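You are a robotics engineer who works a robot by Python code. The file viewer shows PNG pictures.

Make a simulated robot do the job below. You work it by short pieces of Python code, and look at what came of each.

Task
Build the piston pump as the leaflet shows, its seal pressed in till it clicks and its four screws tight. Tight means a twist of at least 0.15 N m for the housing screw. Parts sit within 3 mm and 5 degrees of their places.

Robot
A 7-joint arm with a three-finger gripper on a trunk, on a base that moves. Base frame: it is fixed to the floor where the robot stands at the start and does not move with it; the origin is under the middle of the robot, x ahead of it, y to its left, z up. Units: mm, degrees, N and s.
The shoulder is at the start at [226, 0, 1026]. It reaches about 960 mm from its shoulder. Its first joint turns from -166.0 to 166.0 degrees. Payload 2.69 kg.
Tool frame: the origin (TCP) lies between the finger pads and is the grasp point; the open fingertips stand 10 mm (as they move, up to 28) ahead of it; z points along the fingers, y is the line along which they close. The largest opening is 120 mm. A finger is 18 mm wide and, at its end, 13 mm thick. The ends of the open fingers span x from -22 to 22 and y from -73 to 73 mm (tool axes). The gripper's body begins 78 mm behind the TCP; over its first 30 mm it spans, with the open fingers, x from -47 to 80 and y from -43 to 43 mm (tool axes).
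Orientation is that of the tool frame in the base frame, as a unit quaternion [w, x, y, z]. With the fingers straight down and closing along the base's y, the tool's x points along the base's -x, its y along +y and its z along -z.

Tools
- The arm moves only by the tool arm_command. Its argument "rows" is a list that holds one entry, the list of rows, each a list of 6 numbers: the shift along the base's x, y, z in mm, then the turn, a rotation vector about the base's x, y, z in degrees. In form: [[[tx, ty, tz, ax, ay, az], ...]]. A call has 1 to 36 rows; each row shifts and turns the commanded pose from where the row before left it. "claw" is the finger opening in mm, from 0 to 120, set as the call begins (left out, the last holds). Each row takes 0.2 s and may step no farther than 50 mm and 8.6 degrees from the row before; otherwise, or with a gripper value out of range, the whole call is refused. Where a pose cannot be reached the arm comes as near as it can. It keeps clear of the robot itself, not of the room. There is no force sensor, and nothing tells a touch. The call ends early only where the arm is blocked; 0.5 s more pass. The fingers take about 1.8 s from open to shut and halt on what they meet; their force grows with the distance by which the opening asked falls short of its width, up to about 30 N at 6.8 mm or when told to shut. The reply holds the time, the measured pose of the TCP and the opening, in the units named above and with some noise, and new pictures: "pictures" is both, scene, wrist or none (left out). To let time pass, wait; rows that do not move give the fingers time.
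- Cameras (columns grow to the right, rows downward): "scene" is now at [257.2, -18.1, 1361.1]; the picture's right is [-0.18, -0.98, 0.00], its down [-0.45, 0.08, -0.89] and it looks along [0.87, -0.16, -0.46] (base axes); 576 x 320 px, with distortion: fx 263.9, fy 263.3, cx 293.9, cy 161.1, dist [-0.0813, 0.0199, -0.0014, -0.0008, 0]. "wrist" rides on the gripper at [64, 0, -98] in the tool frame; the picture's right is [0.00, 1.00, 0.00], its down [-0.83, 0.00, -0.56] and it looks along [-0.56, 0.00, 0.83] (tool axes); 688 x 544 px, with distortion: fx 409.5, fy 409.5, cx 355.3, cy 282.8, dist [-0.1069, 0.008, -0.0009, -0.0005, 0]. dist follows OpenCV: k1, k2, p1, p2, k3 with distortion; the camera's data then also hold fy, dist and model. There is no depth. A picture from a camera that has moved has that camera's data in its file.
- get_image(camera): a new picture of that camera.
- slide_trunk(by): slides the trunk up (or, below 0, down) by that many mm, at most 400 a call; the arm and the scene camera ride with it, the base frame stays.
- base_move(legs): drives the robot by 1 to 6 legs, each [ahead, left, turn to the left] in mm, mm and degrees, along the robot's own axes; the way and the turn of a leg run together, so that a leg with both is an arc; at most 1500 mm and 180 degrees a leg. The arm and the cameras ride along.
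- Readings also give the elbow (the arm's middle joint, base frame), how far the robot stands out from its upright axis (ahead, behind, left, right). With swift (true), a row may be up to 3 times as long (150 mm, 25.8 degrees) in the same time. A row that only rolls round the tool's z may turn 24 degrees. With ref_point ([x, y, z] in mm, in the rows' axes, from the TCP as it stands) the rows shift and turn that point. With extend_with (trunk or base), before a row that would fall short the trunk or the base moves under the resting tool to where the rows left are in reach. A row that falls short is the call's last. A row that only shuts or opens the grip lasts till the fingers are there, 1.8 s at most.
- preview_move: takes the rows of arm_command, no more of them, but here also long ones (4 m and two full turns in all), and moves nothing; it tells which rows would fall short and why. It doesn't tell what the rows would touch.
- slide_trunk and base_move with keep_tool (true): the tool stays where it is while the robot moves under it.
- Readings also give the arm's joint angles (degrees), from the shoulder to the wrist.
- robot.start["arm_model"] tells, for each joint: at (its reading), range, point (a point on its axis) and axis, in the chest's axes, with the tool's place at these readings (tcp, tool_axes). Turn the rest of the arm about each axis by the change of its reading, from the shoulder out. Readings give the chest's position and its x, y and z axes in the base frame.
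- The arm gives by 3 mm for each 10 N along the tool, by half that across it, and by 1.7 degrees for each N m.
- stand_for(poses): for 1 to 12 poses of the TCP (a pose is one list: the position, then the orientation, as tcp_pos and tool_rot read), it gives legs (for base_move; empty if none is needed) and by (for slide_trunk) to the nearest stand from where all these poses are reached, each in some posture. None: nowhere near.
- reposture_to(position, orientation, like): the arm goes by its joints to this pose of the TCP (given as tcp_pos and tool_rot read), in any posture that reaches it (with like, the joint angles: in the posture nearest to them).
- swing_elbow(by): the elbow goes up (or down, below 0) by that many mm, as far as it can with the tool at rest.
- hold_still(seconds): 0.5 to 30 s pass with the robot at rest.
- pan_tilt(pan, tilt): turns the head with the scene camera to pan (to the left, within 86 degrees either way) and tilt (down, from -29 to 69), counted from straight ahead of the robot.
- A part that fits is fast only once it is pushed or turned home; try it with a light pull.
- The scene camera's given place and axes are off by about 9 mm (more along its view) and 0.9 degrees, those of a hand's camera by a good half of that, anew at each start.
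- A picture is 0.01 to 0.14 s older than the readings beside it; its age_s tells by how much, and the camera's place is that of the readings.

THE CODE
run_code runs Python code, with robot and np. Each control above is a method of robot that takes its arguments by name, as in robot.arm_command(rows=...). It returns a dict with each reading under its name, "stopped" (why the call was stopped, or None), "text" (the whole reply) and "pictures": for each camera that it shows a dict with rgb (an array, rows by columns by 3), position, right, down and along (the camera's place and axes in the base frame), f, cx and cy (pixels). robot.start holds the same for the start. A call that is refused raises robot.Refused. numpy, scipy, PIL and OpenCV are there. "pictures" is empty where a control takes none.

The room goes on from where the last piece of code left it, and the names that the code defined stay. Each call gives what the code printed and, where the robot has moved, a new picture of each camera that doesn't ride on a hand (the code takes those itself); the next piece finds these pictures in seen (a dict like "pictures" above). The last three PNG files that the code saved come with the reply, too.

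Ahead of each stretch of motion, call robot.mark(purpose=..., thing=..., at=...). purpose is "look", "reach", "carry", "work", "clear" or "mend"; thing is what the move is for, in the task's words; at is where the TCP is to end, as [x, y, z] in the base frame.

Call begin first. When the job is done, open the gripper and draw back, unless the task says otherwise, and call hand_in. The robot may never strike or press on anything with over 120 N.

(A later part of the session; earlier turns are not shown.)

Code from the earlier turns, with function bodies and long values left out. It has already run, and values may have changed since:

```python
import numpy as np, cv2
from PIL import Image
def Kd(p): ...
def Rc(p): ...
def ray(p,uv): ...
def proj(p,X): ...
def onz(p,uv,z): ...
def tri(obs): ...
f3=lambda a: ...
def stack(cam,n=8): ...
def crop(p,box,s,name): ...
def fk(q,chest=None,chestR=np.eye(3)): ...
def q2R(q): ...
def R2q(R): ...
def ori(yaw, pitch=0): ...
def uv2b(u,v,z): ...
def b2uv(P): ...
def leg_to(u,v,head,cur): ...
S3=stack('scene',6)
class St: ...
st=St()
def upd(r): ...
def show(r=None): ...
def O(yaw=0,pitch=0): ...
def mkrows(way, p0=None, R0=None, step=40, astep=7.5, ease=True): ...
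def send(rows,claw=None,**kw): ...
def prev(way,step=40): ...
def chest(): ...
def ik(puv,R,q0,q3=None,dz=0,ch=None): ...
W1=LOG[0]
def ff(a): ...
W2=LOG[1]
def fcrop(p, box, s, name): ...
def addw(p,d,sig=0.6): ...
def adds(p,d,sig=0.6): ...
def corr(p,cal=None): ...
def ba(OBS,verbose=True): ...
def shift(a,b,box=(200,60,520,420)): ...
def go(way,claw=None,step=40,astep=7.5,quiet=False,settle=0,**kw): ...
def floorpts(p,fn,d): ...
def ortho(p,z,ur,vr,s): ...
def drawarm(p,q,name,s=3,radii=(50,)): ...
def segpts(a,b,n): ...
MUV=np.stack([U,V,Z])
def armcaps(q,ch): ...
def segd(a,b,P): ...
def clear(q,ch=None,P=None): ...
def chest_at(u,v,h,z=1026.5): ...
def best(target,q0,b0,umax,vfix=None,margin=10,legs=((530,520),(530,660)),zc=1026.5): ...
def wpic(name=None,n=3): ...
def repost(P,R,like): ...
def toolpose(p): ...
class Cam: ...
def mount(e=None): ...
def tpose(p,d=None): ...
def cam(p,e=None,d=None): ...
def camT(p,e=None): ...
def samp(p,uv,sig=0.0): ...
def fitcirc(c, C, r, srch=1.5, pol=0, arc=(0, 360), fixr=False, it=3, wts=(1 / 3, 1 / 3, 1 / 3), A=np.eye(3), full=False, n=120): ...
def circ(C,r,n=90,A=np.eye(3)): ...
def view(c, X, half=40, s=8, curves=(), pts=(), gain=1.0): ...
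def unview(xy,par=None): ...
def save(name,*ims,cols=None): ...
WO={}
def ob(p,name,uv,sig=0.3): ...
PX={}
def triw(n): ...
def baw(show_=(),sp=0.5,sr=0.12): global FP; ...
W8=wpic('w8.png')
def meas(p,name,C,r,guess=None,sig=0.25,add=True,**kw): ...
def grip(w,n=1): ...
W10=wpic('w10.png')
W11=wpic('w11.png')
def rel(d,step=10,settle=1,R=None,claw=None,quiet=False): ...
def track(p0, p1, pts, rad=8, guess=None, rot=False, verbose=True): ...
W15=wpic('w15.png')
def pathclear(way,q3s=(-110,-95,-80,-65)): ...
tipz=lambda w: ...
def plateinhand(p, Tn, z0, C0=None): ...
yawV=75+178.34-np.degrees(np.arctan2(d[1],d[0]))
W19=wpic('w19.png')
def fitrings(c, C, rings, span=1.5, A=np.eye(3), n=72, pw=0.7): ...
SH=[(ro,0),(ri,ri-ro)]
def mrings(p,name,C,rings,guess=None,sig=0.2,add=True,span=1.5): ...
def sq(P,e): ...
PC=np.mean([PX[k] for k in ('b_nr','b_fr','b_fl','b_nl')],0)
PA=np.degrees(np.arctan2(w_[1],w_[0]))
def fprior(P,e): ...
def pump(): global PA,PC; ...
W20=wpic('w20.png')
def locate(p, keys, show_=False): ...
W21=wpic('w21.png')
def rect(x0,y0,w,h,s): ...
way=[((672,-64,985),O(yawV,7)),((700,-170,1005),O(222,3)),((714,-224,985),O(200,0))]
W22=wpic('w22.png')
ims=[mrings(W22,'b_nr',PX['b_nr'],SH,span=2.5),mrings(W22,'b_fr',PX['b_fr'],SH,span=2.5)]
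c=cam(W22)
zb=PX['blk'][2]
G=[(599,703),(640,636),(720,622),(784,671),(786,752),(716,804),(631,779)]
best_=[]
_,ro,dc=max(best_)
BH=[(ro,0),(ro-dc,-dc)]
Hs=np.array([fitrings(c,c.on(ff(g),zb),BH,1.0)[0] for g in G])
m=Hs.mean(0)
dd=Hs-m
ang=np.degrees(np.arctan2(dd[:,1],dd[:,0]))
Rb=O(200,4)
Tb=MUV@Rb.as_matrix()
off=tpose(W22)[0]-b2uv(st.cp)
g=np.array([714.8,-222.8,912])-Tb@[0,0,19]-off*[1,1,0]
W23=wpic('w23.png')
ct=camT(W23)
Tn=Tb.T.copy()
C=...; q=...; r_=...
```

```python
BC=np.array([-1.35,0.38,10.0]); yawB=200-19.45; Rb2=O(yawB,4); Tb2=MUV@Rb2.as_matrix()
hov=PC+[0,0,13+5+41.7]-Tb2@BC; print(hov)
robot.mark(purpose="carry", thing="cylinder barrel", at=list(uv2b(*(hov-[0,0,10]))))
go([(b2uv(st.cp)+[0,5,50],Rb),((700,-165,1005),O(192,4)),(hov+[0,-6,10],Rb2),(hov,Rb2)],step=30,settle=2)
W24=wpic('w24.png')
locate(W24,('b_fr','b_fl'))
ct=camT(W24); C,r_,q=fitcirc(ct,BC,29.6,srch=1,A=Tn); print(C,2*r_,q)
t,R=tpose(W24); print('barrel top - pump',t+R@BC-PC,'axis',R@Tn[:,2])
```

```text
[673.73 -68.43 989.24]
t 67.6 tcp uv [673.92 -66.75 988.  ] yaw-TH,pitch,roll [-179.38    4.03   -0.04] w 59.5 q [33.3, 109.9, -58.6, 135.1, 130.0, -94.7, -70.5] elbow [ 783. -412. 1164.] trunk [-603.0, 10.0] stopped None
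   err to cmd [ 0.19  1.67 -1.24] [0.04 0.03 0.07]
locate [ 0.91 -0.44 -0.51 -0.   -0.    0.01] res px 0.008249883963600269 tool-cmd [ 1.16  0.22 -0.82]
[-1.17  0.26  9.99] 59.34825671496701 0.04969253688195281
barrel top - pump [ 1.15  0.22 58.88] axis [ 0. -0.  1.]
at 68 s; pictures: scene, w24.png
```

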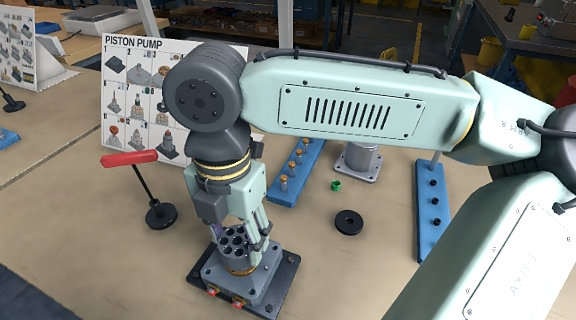

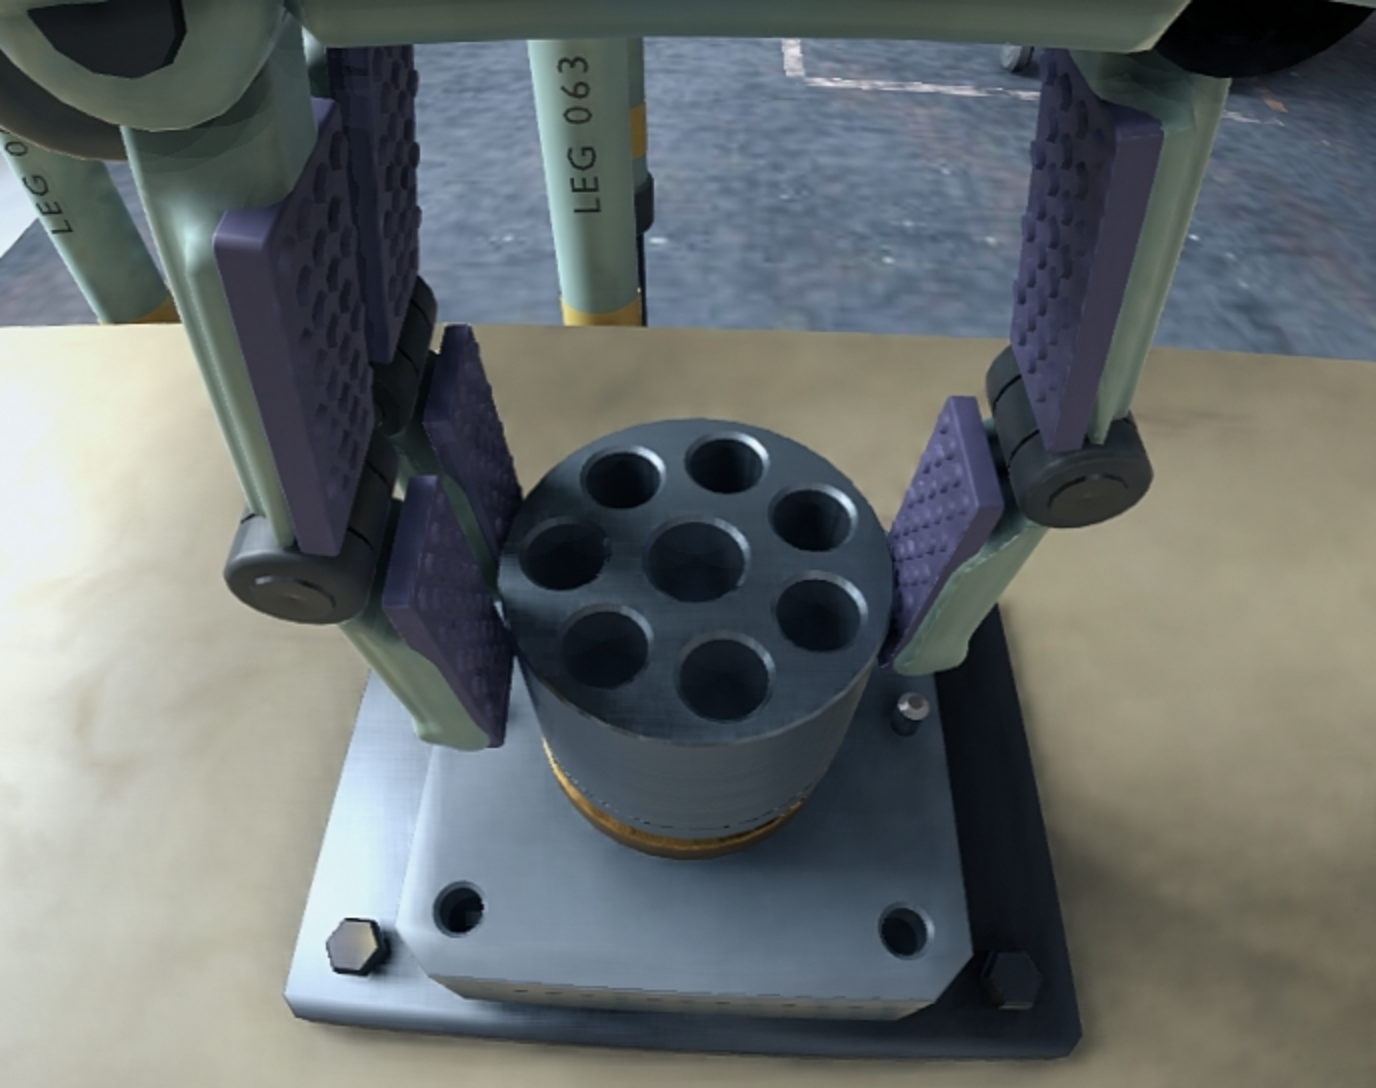

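```python
BC=np.array([-1.25,0.3,10.0])
p0=b2uv(st.cp)
go([(p0+[-1.3,-0.25,-2],Rb2),(p0+[-1.3,-0.25,-10.7],Rb2)],step=5,settle=2)
W25=wpic('w25.png')
locate(W25,('b_fr','b_fl'))
ct=camT(W25); C,r_,q=fitcirc(ct,BC,29.6,srch=1,A=Tn); print(C,2*r_,q)
t,R=tpose(W25); print('barrel top - pump',t+R@BC-PC)
```

```text
t 68.9 tcp uv [672.94 -68.2  980.6 ] yaw-TH,pitch,roll [-179.38    4.03   -0.04] w 59.5 q [33.2, 109.3, -59.6, 136.1, 129.0, -94.0, -70.2] elbow [ 787. -414. 1162.] trunk [-603.0, 10.0] stopped None
   err to cmd [0.51 0.48 2.06] [0.04 0.03 0.07]
locate [ 1.05 -0.31  0.17 -0.   -0.01 -0.01] res px 0.006922509135392829 tool-cmd [ 1.32 -0.21  1.21]
[-1.18  0.23  9.99] 59.30058123320754 0.04724802673337207
barrel top - pump [ 0.12 -0.38 50.2 ]
at 69 s; pictures: scene, w25.png
```

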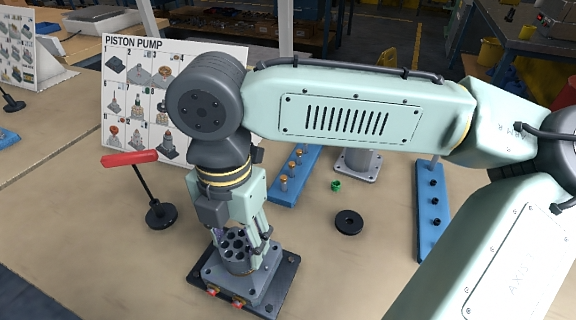

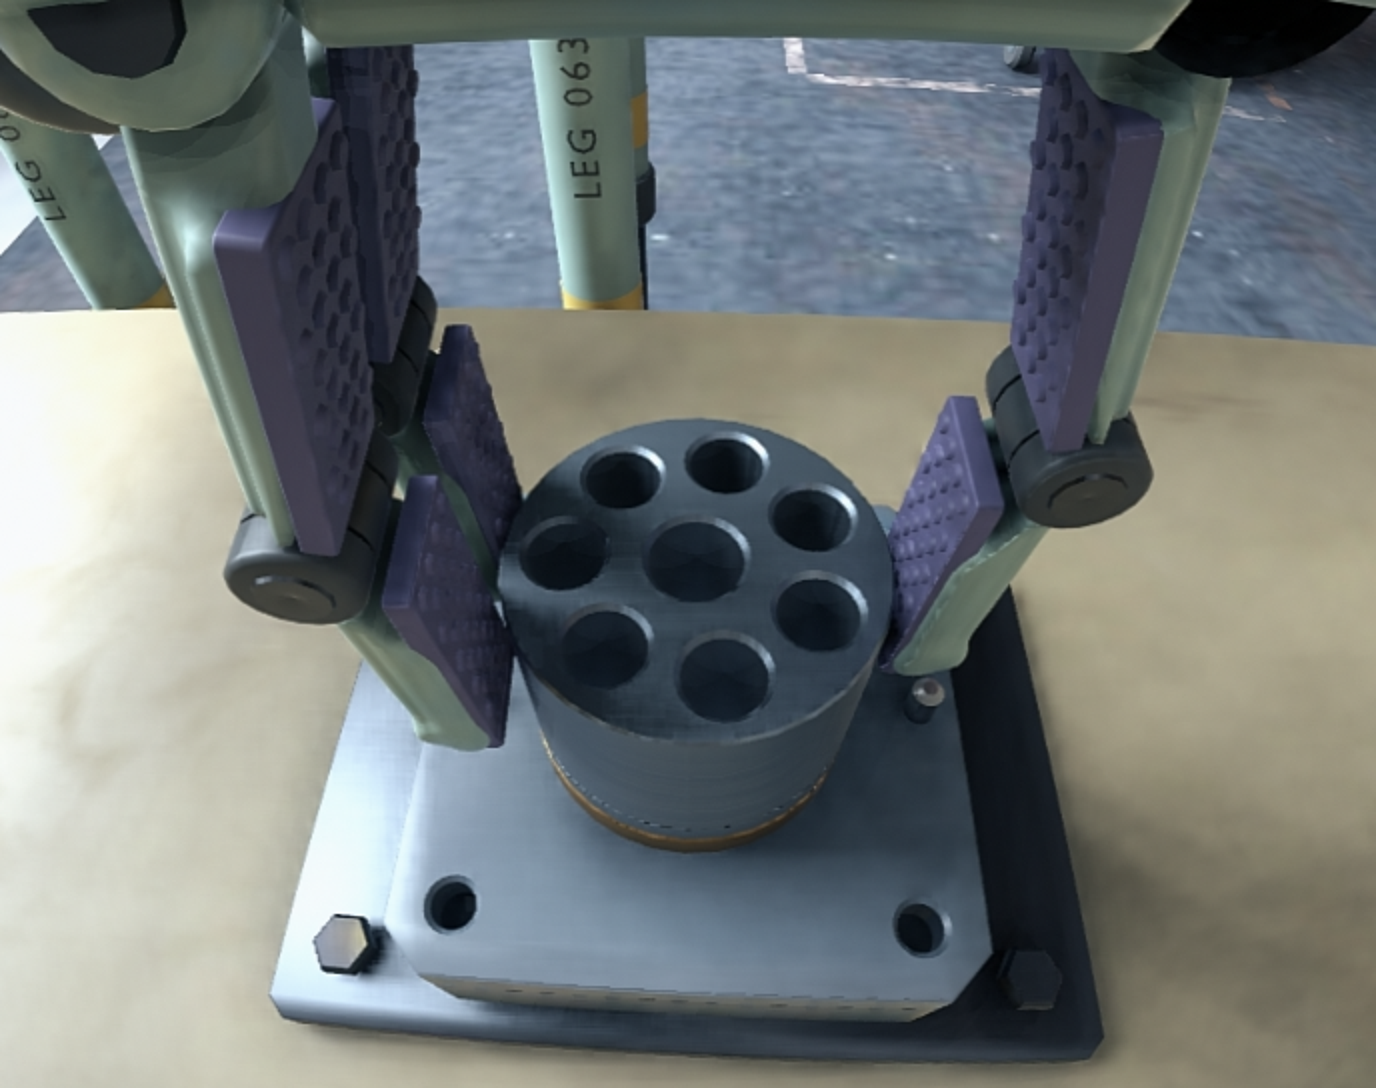

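```python
robot.mark(purpose="clear", thing="cylinder barrel", at=list(uv2b(690,-68,1025)))
rel((0,0,1.8),settle=0,quiet=True); grip(74)
RP=O(180,0)
go([(b2uv(st.cp)+[0,0,26],Rb2),((690,-68,1030),RP)],step=26,settle=2)
W26=wpic('w26.png')
locate(W26,('b_fr','b_fl'))
c=cam(W26); ZB=PC[2]+50
C,r_,q=fitcirc(c,[PC[0],PC[1],ZB],29.6,srch=1.5); print(C-PC,2*r_,q)
A0=PA-90
def bore(k,a0=None): a=np.radians((A0 if a0 is None else a0)+k*360/7); return np.array([PC[0]+20*np.cos(a),PC[1]+20*np.sin(a),ZB])
BH=[(7.2,0),(6.3,-0.9)]
Hs=np.array([fitrings(c,bore(k),BH,1.0)[0] for k in range(7)]); m=Hs.mean(0); dd=Hs-m
ang=np.degrees(np.arctan2(dd[:,1],dd[:,0])); print(m-PC,np.linalg.norm(dd,axis=1),(ang-A0+25.7)%(360/7)-25.7)
save('b.png',view(c,C,80,6,[circ(C,r_)]+[circ(h_,7.2,30) for h_ in Hs]))
c=cam(W8); P7=PX['p7']
save('a.png',view(c,P7-[0,0,20],(30,50),10,[circ(P7,7.8,40),circ(P7-[0,0,9],8,40),circ(P7-[0,0,13],6,40),circ(P7-[0,0,40],7,40)]))
```

```text
grip 74.3 t 70.0 err [0.51 0.48 0.26]
t 71.3 tcp uv [ 690.73  -67.7  1029.5 ] yaw-TH,pitch,roll [-179.85   -0.02   -0.23] w 74.3 q [33.5, 112.4, -54.0, 130.6, 130.6, -99.3, -71.9] elbow [ 773. -411. 1180.] trunk [-603.0, 10.0] stopped None
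   err to cmd [ 0.73  0.3  -0.5 ] [0.23 0.02 0.15]
locate [ 1.41 -0.25 -0.16 -0.   -0.02  0.03] res px 0.016235005719750006 tool-cmd [ 2.1  -0.48 -0.36]
[-0.12 -0.16 50.  ] 59.66962768524718 0.08674430121328314
[-0.28 -0.24 50.  ] [19.94 20.05 20.   20.02 19.98 20.13 20.03] [ 0.09  0.11 -0.36 -0.26 -0.06  0.05 -0.37]
at 71 s; pictures: scene, w26.png, b.png, a.png
```

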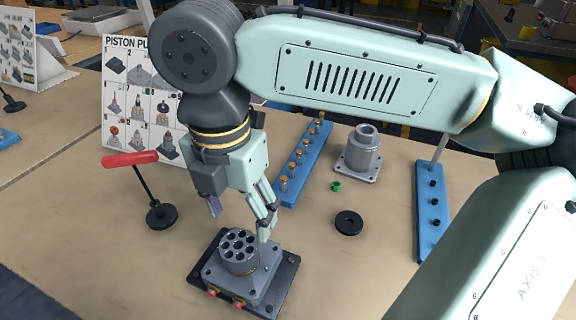

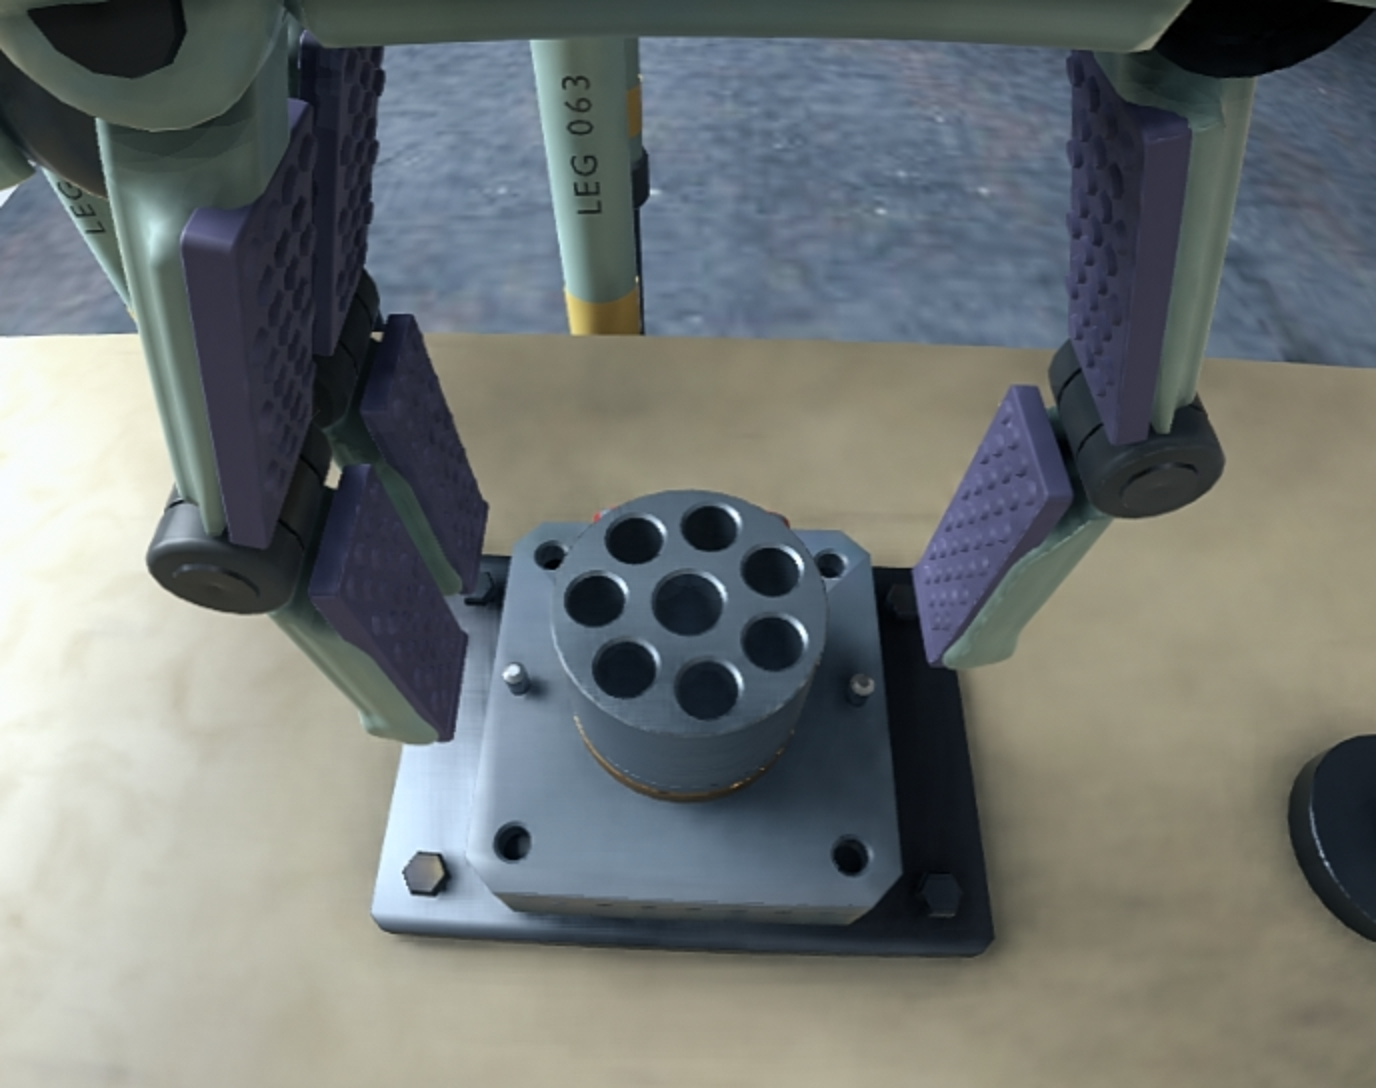

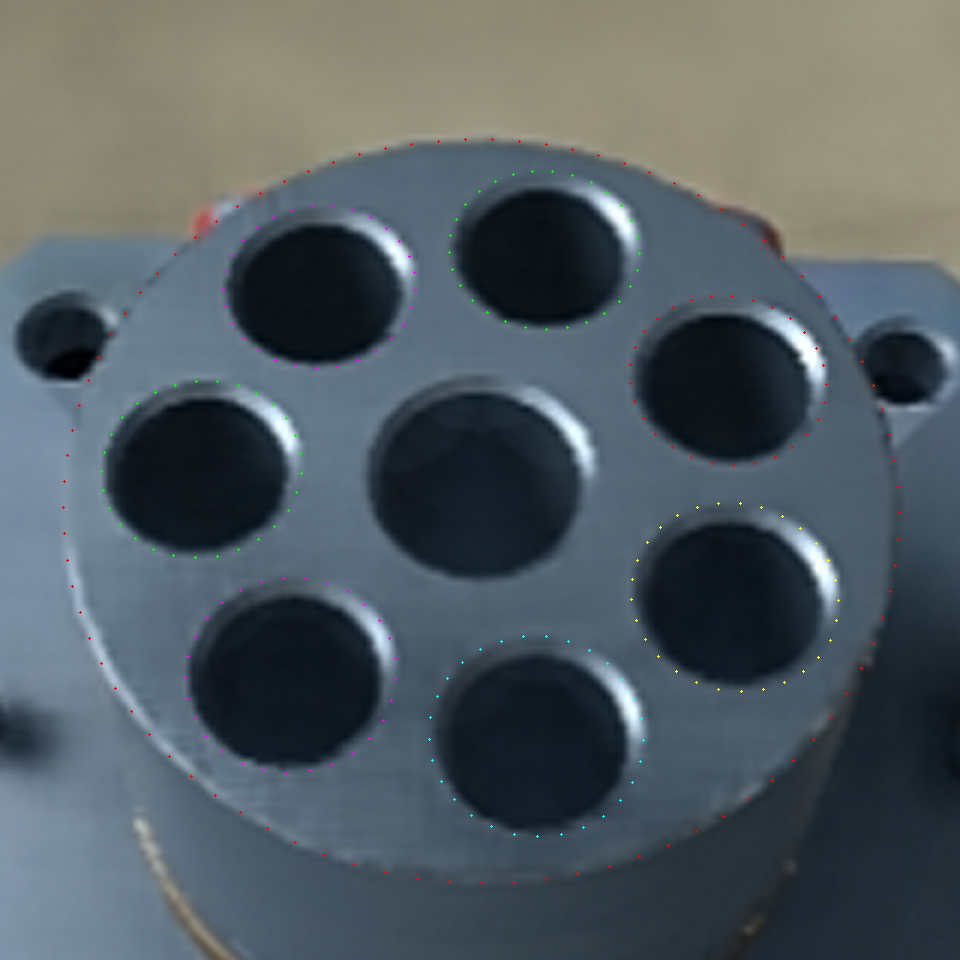

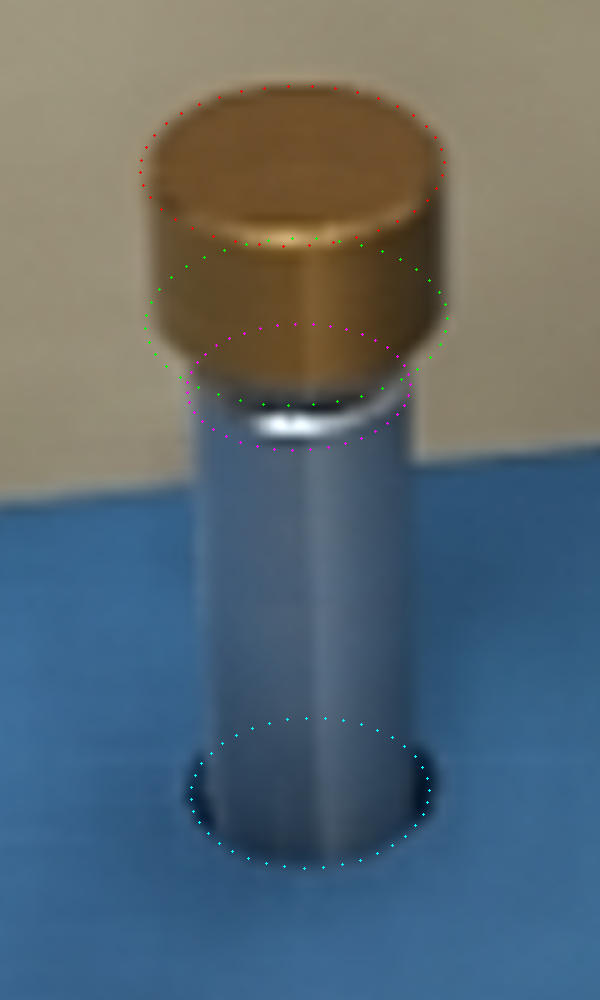

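```python
mrings(W26,'b_nl',PX['b_nl'],SH,span=1.0)
baw(('p1',)); pump(); ZB=PC[2]+50; A0=PA-90
for p in (W10,W11,W15,W19,W20,W22,W24,W25,W26): print(p['id'],tpose(p)[0]-b2uv(p['cp']))
PIS=[np.array([1135.4-45.8*(6-i),-71.5+0.72*(6-i),937.3]) for i in range(7)]
robot.mark(purpose="reach", thing="piston 1", at=list(uv2b(PIS[0][0],PIS[0][1],957)))
go([((800,-67,1020),RP),(PIS[0]+[-3,0,52],RP),(PIS[0]+[0,0,38],RP)],claw=30,settle=2)
W27=wpic('w27.png')
c=cam(W27); C,r_,q=fitcirc(c,PIS[0],7.8,srch=2.5); print(C,2*r_,q,tpose(W27)[0],b2uv(st.cp))
save('a.png',view(c,C-[0,0,10],50,8,[circ(C,r_,40),circ(C-[0,0,8],8,40),circ(C-[0,0,40],7.2,40)]))
```

```text
26 b_nl [631.88 -26.54 919.66] 14.2
mount [-1.37  3.    2.4   0.06  0.82  0.1 ] sd [0.29 0.25 0.37 0.08 0.09 0.05] fing [ 9.24  8.6  13.14  1.2 ] fing res 1.0
p1 [860.75 -66.5  935.15] [1.09 0.57 1.35]
pump [671.43 -68.74 919.73] -1.6125667165642839 81.97091098270667
9 [-0.23 -0.27  0.47]
10 [ 0.26  0.11 -0.29]
14 [ 0.57 -0.38  0.67]
19 [-0.13 -0.36  0.34]
20 [ 0.22 -0.25 -0.32]
22 [-0.43 -0.45 -0.32]
24 [ 0.7   0.35 -0.73]
25 [ 0.83 -0.09  1.22]
26 [ 1.51 -0.35 -0.34]
t 73.1 tcp uv [861.24 -68.19 974.3 ] yaw-TH,pitch,roll [-180.19    0.1    -0.12] w 30.1 q [32.6, 103.9, -70.8, 113.0, 110.9, -101.4, -94.6] elbow [ 798. -413. 1125.] trunk [-603.0, 10.0] stopped None
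   err to cmd [ 0.64 -1.01 -1.  ] [ 0.1   0.12 -0.19]
[858.18 -67.06 937.3 ] 14.762698735702783 0.057337316060943 [861.02 -67.68 974.53] [860.6  -67.18 975.3 ]
at 73 s; pictures: scene, w27.png, a.png
```

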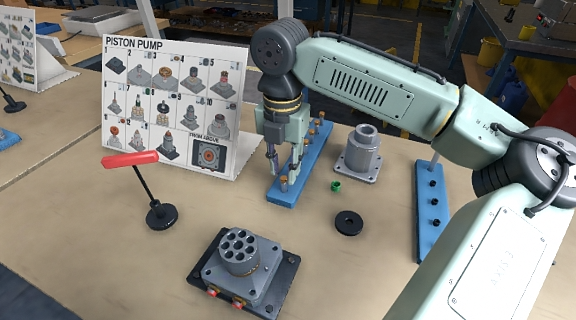

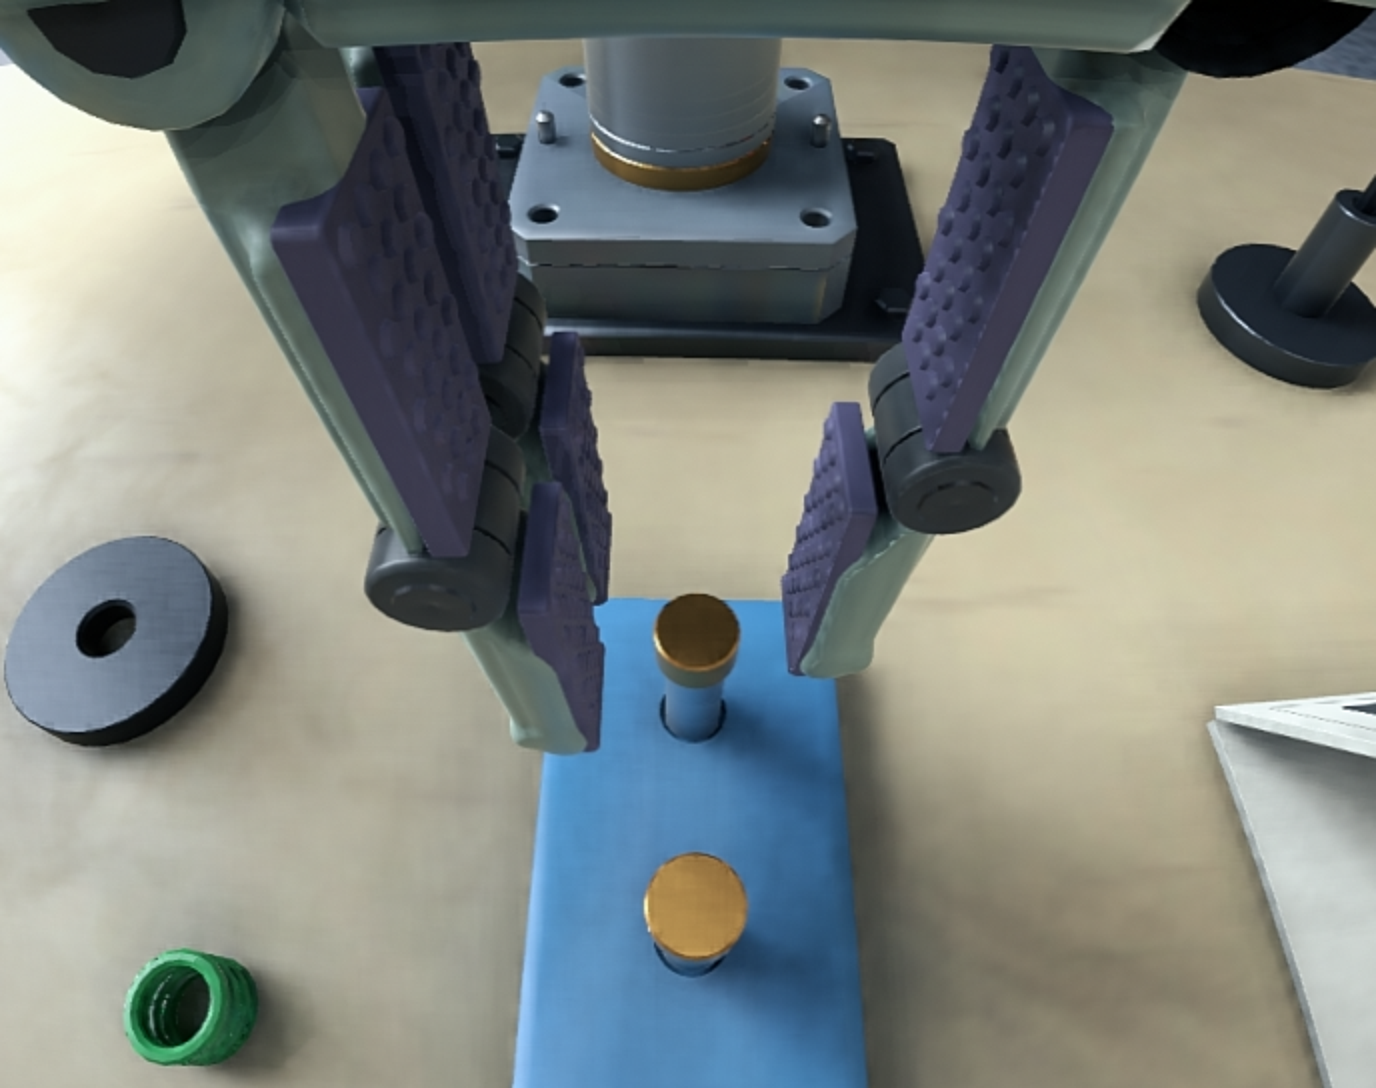

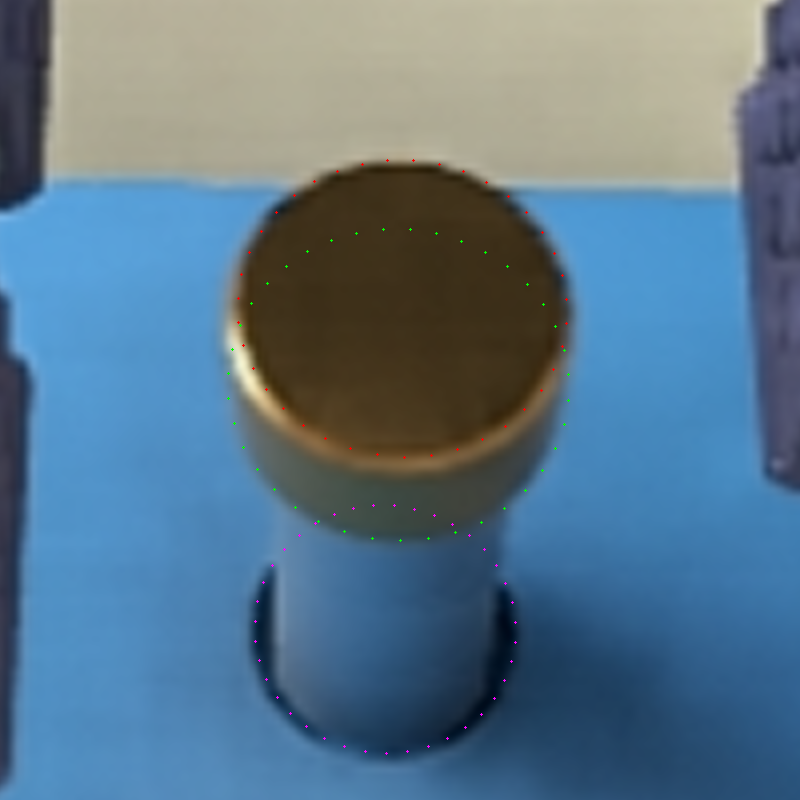

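```python
PH=[(7.4,0),(8,-0.6)]
ims=[mrings(W27,'p1',(858.2,-67,937.3),PH),mrings(W27,'p2',(0,0,937.3),PH,(696,905)),mrings(W15,'p1',(0,0,937.3),PH,(1313,625),sig=0.3)]
for k,g in dict(b_fr=(543,213),b_fl=(816,217),b_nr=(571,79),b_nl=(798,82)).items(): ims.append(mrings(W27,k,PX[k],SH,g,sig=0.4,span=1.0))
ims.append(meas(W27,'sw',PX['sw'],29,(106,628),srch=1.5,sig=0.3))
ims.append(meas(W27,'spr',(0,0,895),10.5,(168,1008),srch=1.5,sig=0.4))
ims.append(meas(W2,'spr',(0,0,895),10.5,(644,724),srch=1.5,sig=0.5))
ob(W27,'lBR',ff((1211,722)),1.0)
save('a.png',*ims,cols=5)
baw(('p1','p2','p3','p4','p5','p6','p7','sw','spr')); pump(); ZB=PC[2]+50; A0=PA-90
print(tpose(W27)[0],b2uv(st.cp))
```

```text
27 p1 [858.31 -67.09 937.3 ] 14.3
27 p2 [904.62 -67.72 937.3 ] 11.1
14 p1 [859.3  -66.78 937.3 ] 12.6
27 b_fr [ 710.48 -111.43  919.73] 16.2
27 b_fl [712.81 -29.03 919.73] 13.7
27 b_nr [ 628.13 -109.43  919.74] 13.8
27 b_nl [630.37 -26.9  919.74] 13.0
27 sw [ 836.24 -219.12  888.97] d 56.98 q 0.12
27 spr [ 921.82 -170.16  895.  ] d 20.72 q 0.1
1 spr [ 922.41 -169.9   895.  ] d 21.08 q 0.11
mount [-1.43  3.14  2.42  0.09  0.77  0.1 ] sd [0.26 0.23 0.37 0.07 0.08 0.05] fing [ 9.23  8.59 13.12  1.17] fing res 1.04
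p1 [858.81 -67.17 938.01] [0.32 0.26 0.54]
p2 [904.56 -67.87 936.88] [0.37 0.31 1.26]
p3 [951.93 -68.35 936.41] [0.53 0.61 1.17]
p4 [997.29 -69.12 937.37] [0.44 0.57 0.77]
p5 [1043.01  -69.85  937.35] [0.4  0.61 0.84]
p6 [1089.33  -70.18  936.61] [0.42 0.65 1.01]
p7 [1135.2   -70.77  937.01] [0.38 0.62 0.77]
sw [ 835.82 -219.08  888.45] [0.34 0.43 0.71]
spr [ 921.59 -169.7   895.74] [0.41 0.45 0.93]
pump [671.46 -68.76 919.75] -1.6367468722109833 81.97628367262536
[860.96 -67.7  974.17] [860.6  -67.18 975.3 ]
at 73 s; pictures: a.png
```

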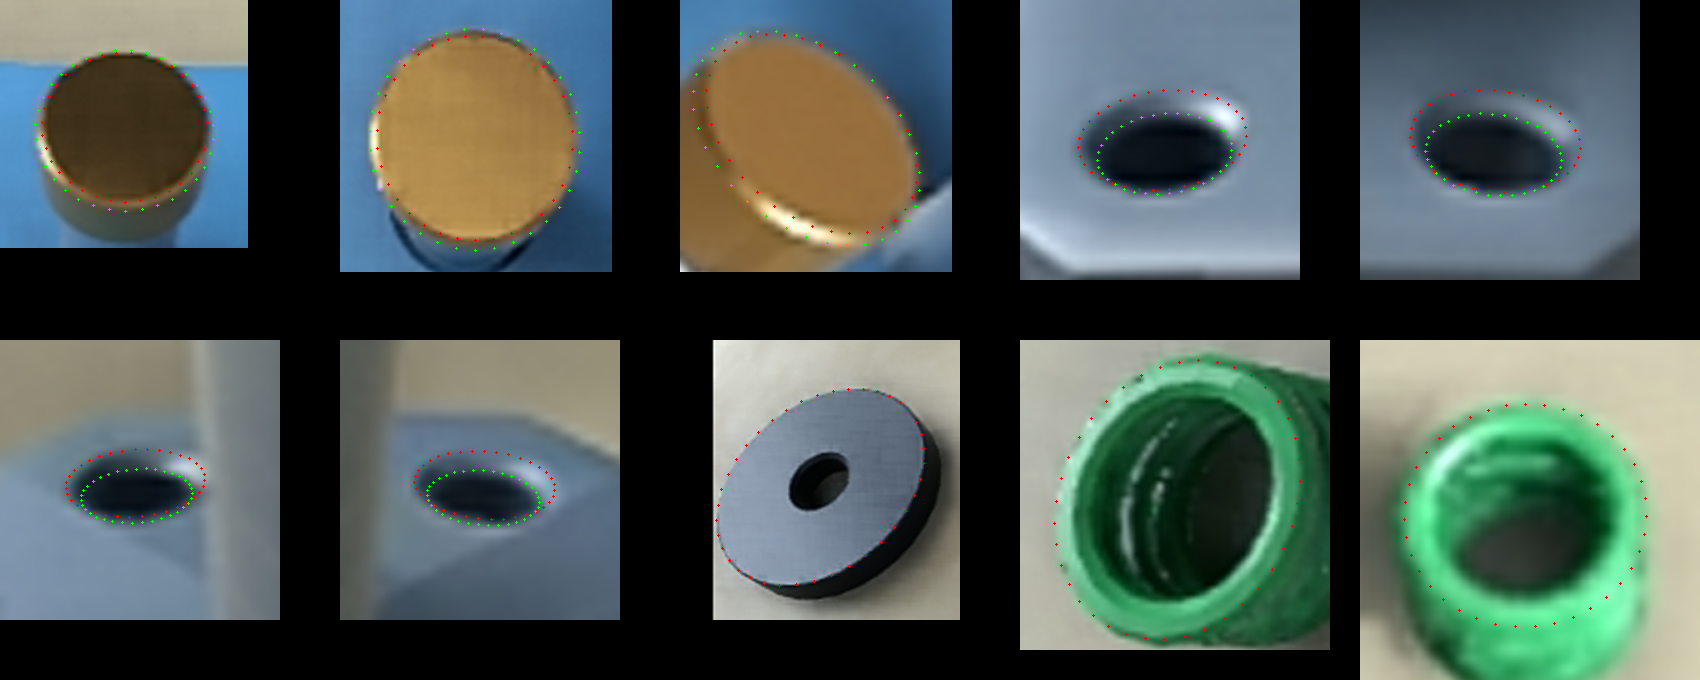

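```python
PIS=[np.array([858.7+46.08*i,-67.2-0.6*i,937.6]) for i in range(7)]
def pick_piston(P,p):
    off=tpose(p)[0]-b2uv(p['cp'])
    g=P+[0,0.53,-7+27.4]-off
    go([(g+[0,0,8],RP),(g,RP)],step=12,settle=0,quiet=True)
    grip(7)
    return g
g=pick_piston(np.array([858.8,-67.15,937.7]),W27)
W28=wpic()
ct=camT(W28); TN=np.diag([1,-1,-1.])
C,s=fitrings(ct,[0,0.5,20.4],PH,2,A=TN); print('in rack',C,s)
robot.mark(purpose="carry", thing="piston 1", at=list(uv2b(*(bore(5)+[0,0,42]))))
go([(g+[0,0,45],RP),((800,-66,1055),RP),(bore(5)+[12,0,88],RP),(bore(5)+[-0.8,0.5,84],RP)],settle=2)
W29=wpic('w29.png')
ct=camT(W29); C,s=fitrings(ct,C,PH,2,A=TN); print('in hand',C,s)
save('a.png',view(ct,C+[0,0,25],(45,65),8,[circ(C,7.4,40),circ(C+[0,0,8],8,40),circ(C+[0,0,56],6,40)]))
```

```text
grip 14.6 t 74.8 err [ 0.91 -0.73 -0.83]
in rack [ 0.3  0.8 20.4] 11.232973098754883
t 76.9 tcp uv [ 653.53  -63.21 1052.3 ] yaw-TH,pitch,roll [-180.19   -0.12   -0.1 ] w 5.9 q [29.7, 114.4, -48.8, 130.9, 135.7, -100.5, -64.6] elbow [ 779. -390. 1196.] trunk [-603.0, 10.0] stopped None
   err to cmd [ 2.23  0.04 -1.45] [ 0.12 -0.1  -0.19]
in hand [-0.92  0.02 20.4 ] 3.6028289794921875
at 77 s; pictures: scene, w29.png, a.png
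```

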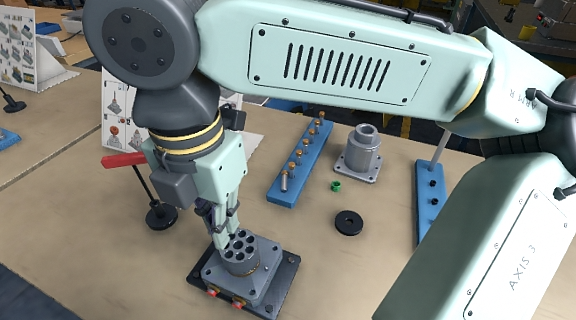

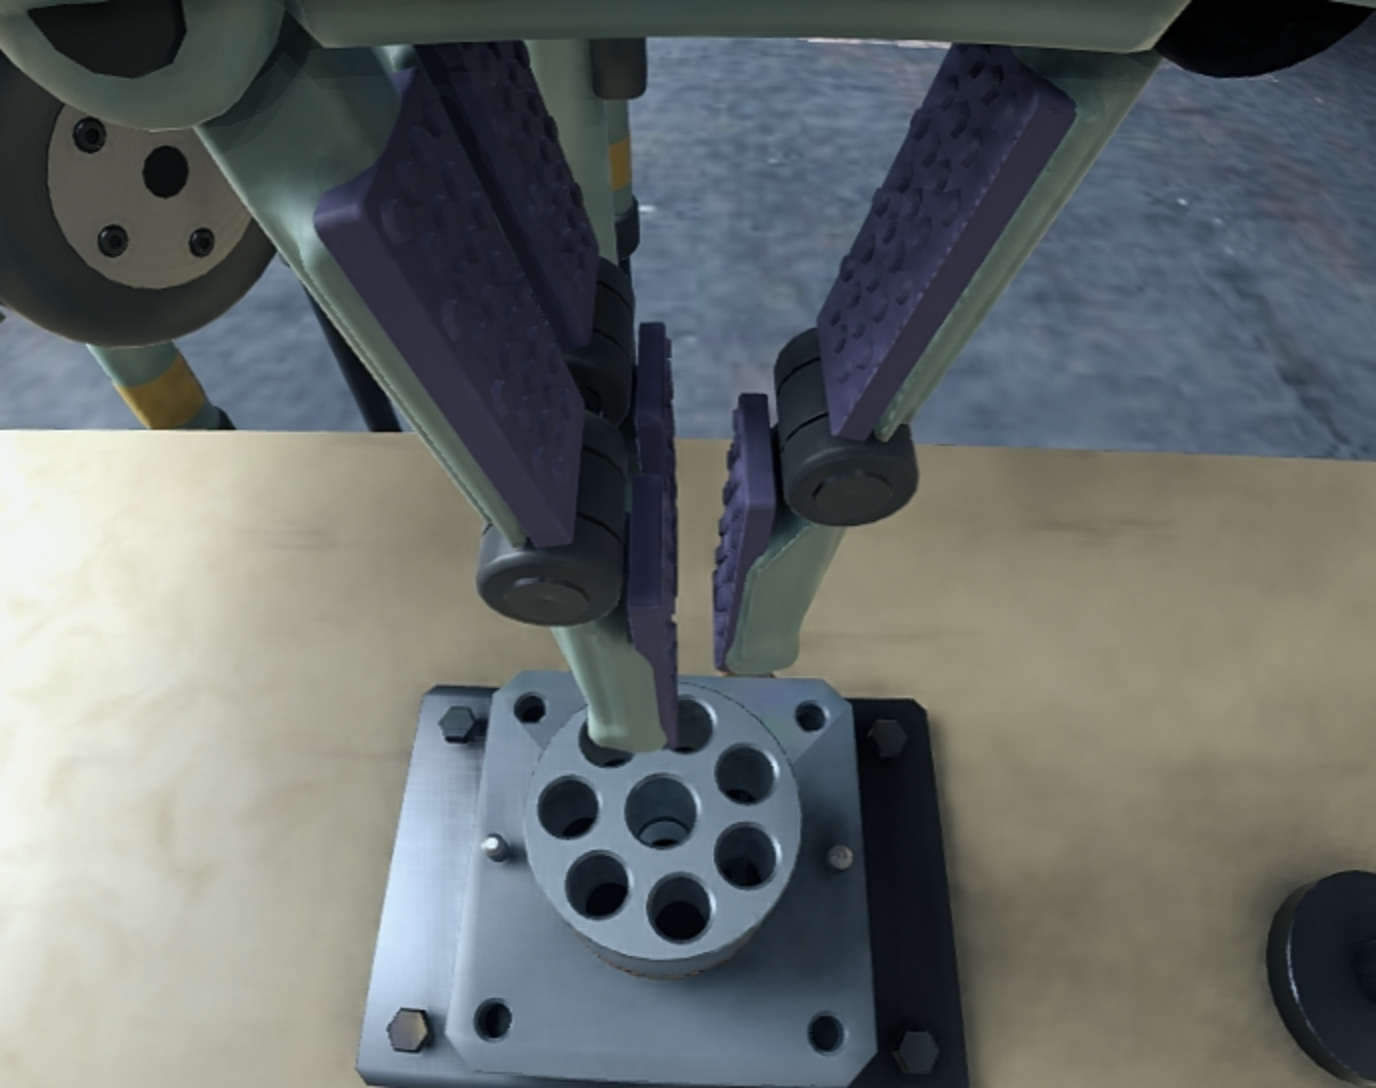

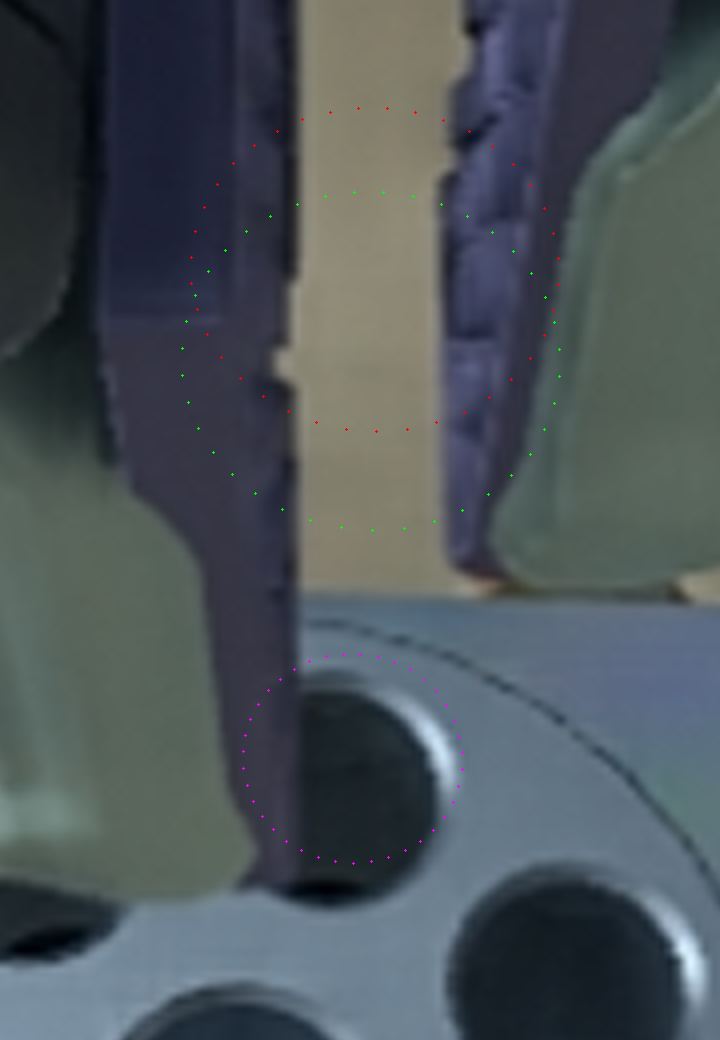

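```python
ct=camT(W28)
save('a.png',view(ct,(0,0,35),(90,100),6,[circ([0.3,0.8,20.4],7.4,40),circ([0.3,0.8,28.4],8,40),circ([0.3,0.8,60.4],7.2,40)]))
S6=stack('scene',4)
a=np.array(Image.fromarray(S6['rgb'][100:220,250:350]).resize((700,840),Image.BICUBIC)); b=np.array(Image.fromarray(S3['rgb'][100:220,250:350]).resize((700,840),Image.BICUBIC))
save('b.png',b,a)
track(W27,W28,[(904.6,-67.8,937.6),(921.6,-169.7,895.7)],rad=11)
```

```text
cmd shift [ -2.16   1.08 -16.07] true minus cmd [ 0.5  -0.04  0.44] rms 0.25
at 77 s; pictures: a.png, b.png
```

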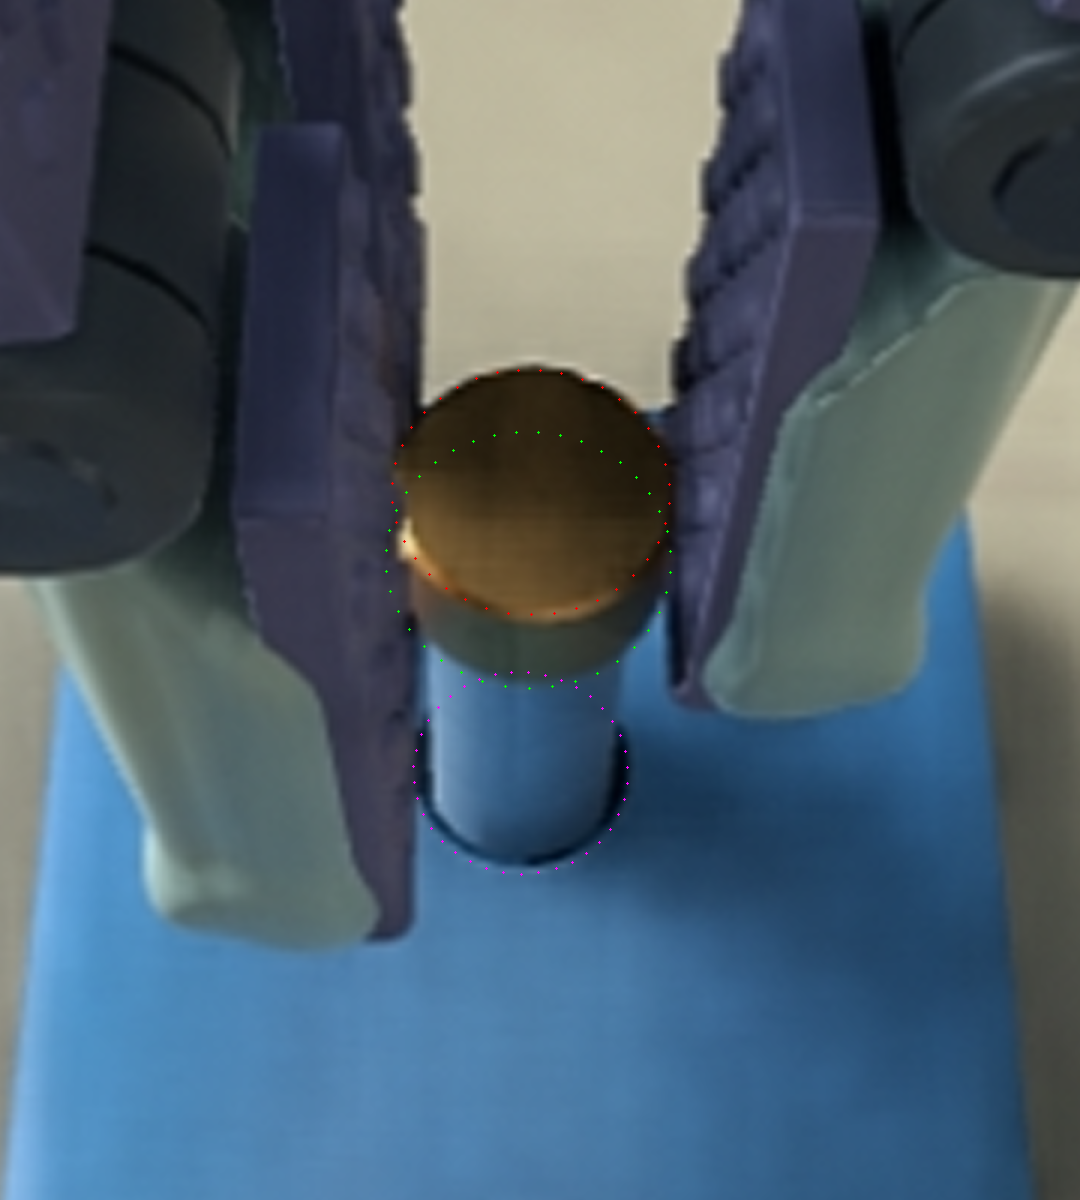

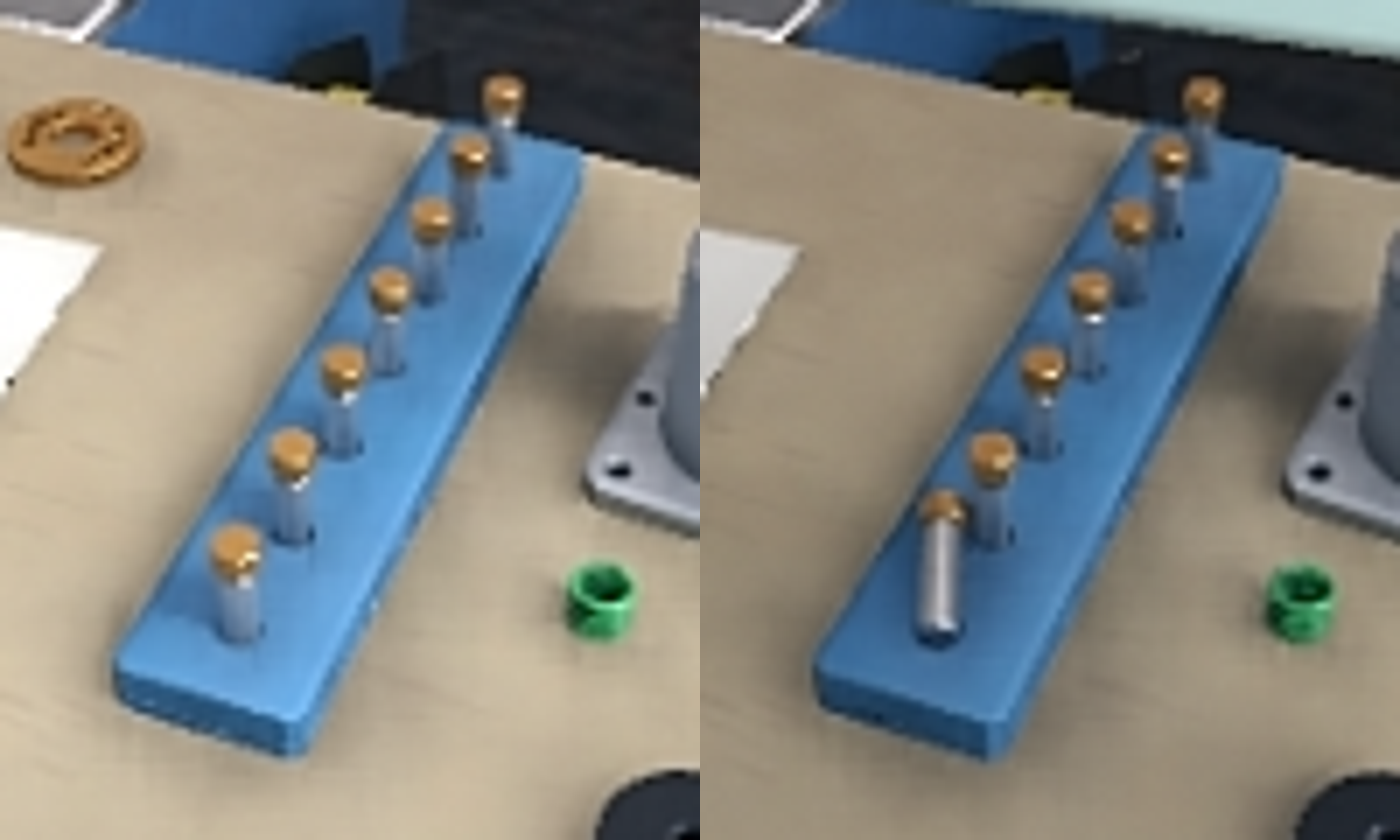

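```python
robot.mark(purpose="mend", thing="piston 2, next to the dropped piston", at=list(uv2b(PIS[1][0],PIS[1][1],957)))
go([((820,-67,1030),RP),(PIS[1]+[-5,0,54],RP),(PIS[1]+[-0.5,0.5,39],RP)],claw=30,settle=2)
W30=wpic('w30.png')
```

```text
t 79.0 tcp uv [905.33 -68.35 975.9 ] yaw-TH,pitch,roll [-180.07    0.1    -0.12] w 30.1 q [30.8, 103.7, -72.7, 105.3, 108.2, -102.4, -101.0] elbow [ 808. -404. 1119.] trunk [-603.0, 10.0] stopped None
   err to cmd [ 1.05 -1.05 -0.7 ] [ 0.1   0.12 -0.07]
at 79 s; pictures: scene, w30.png
```

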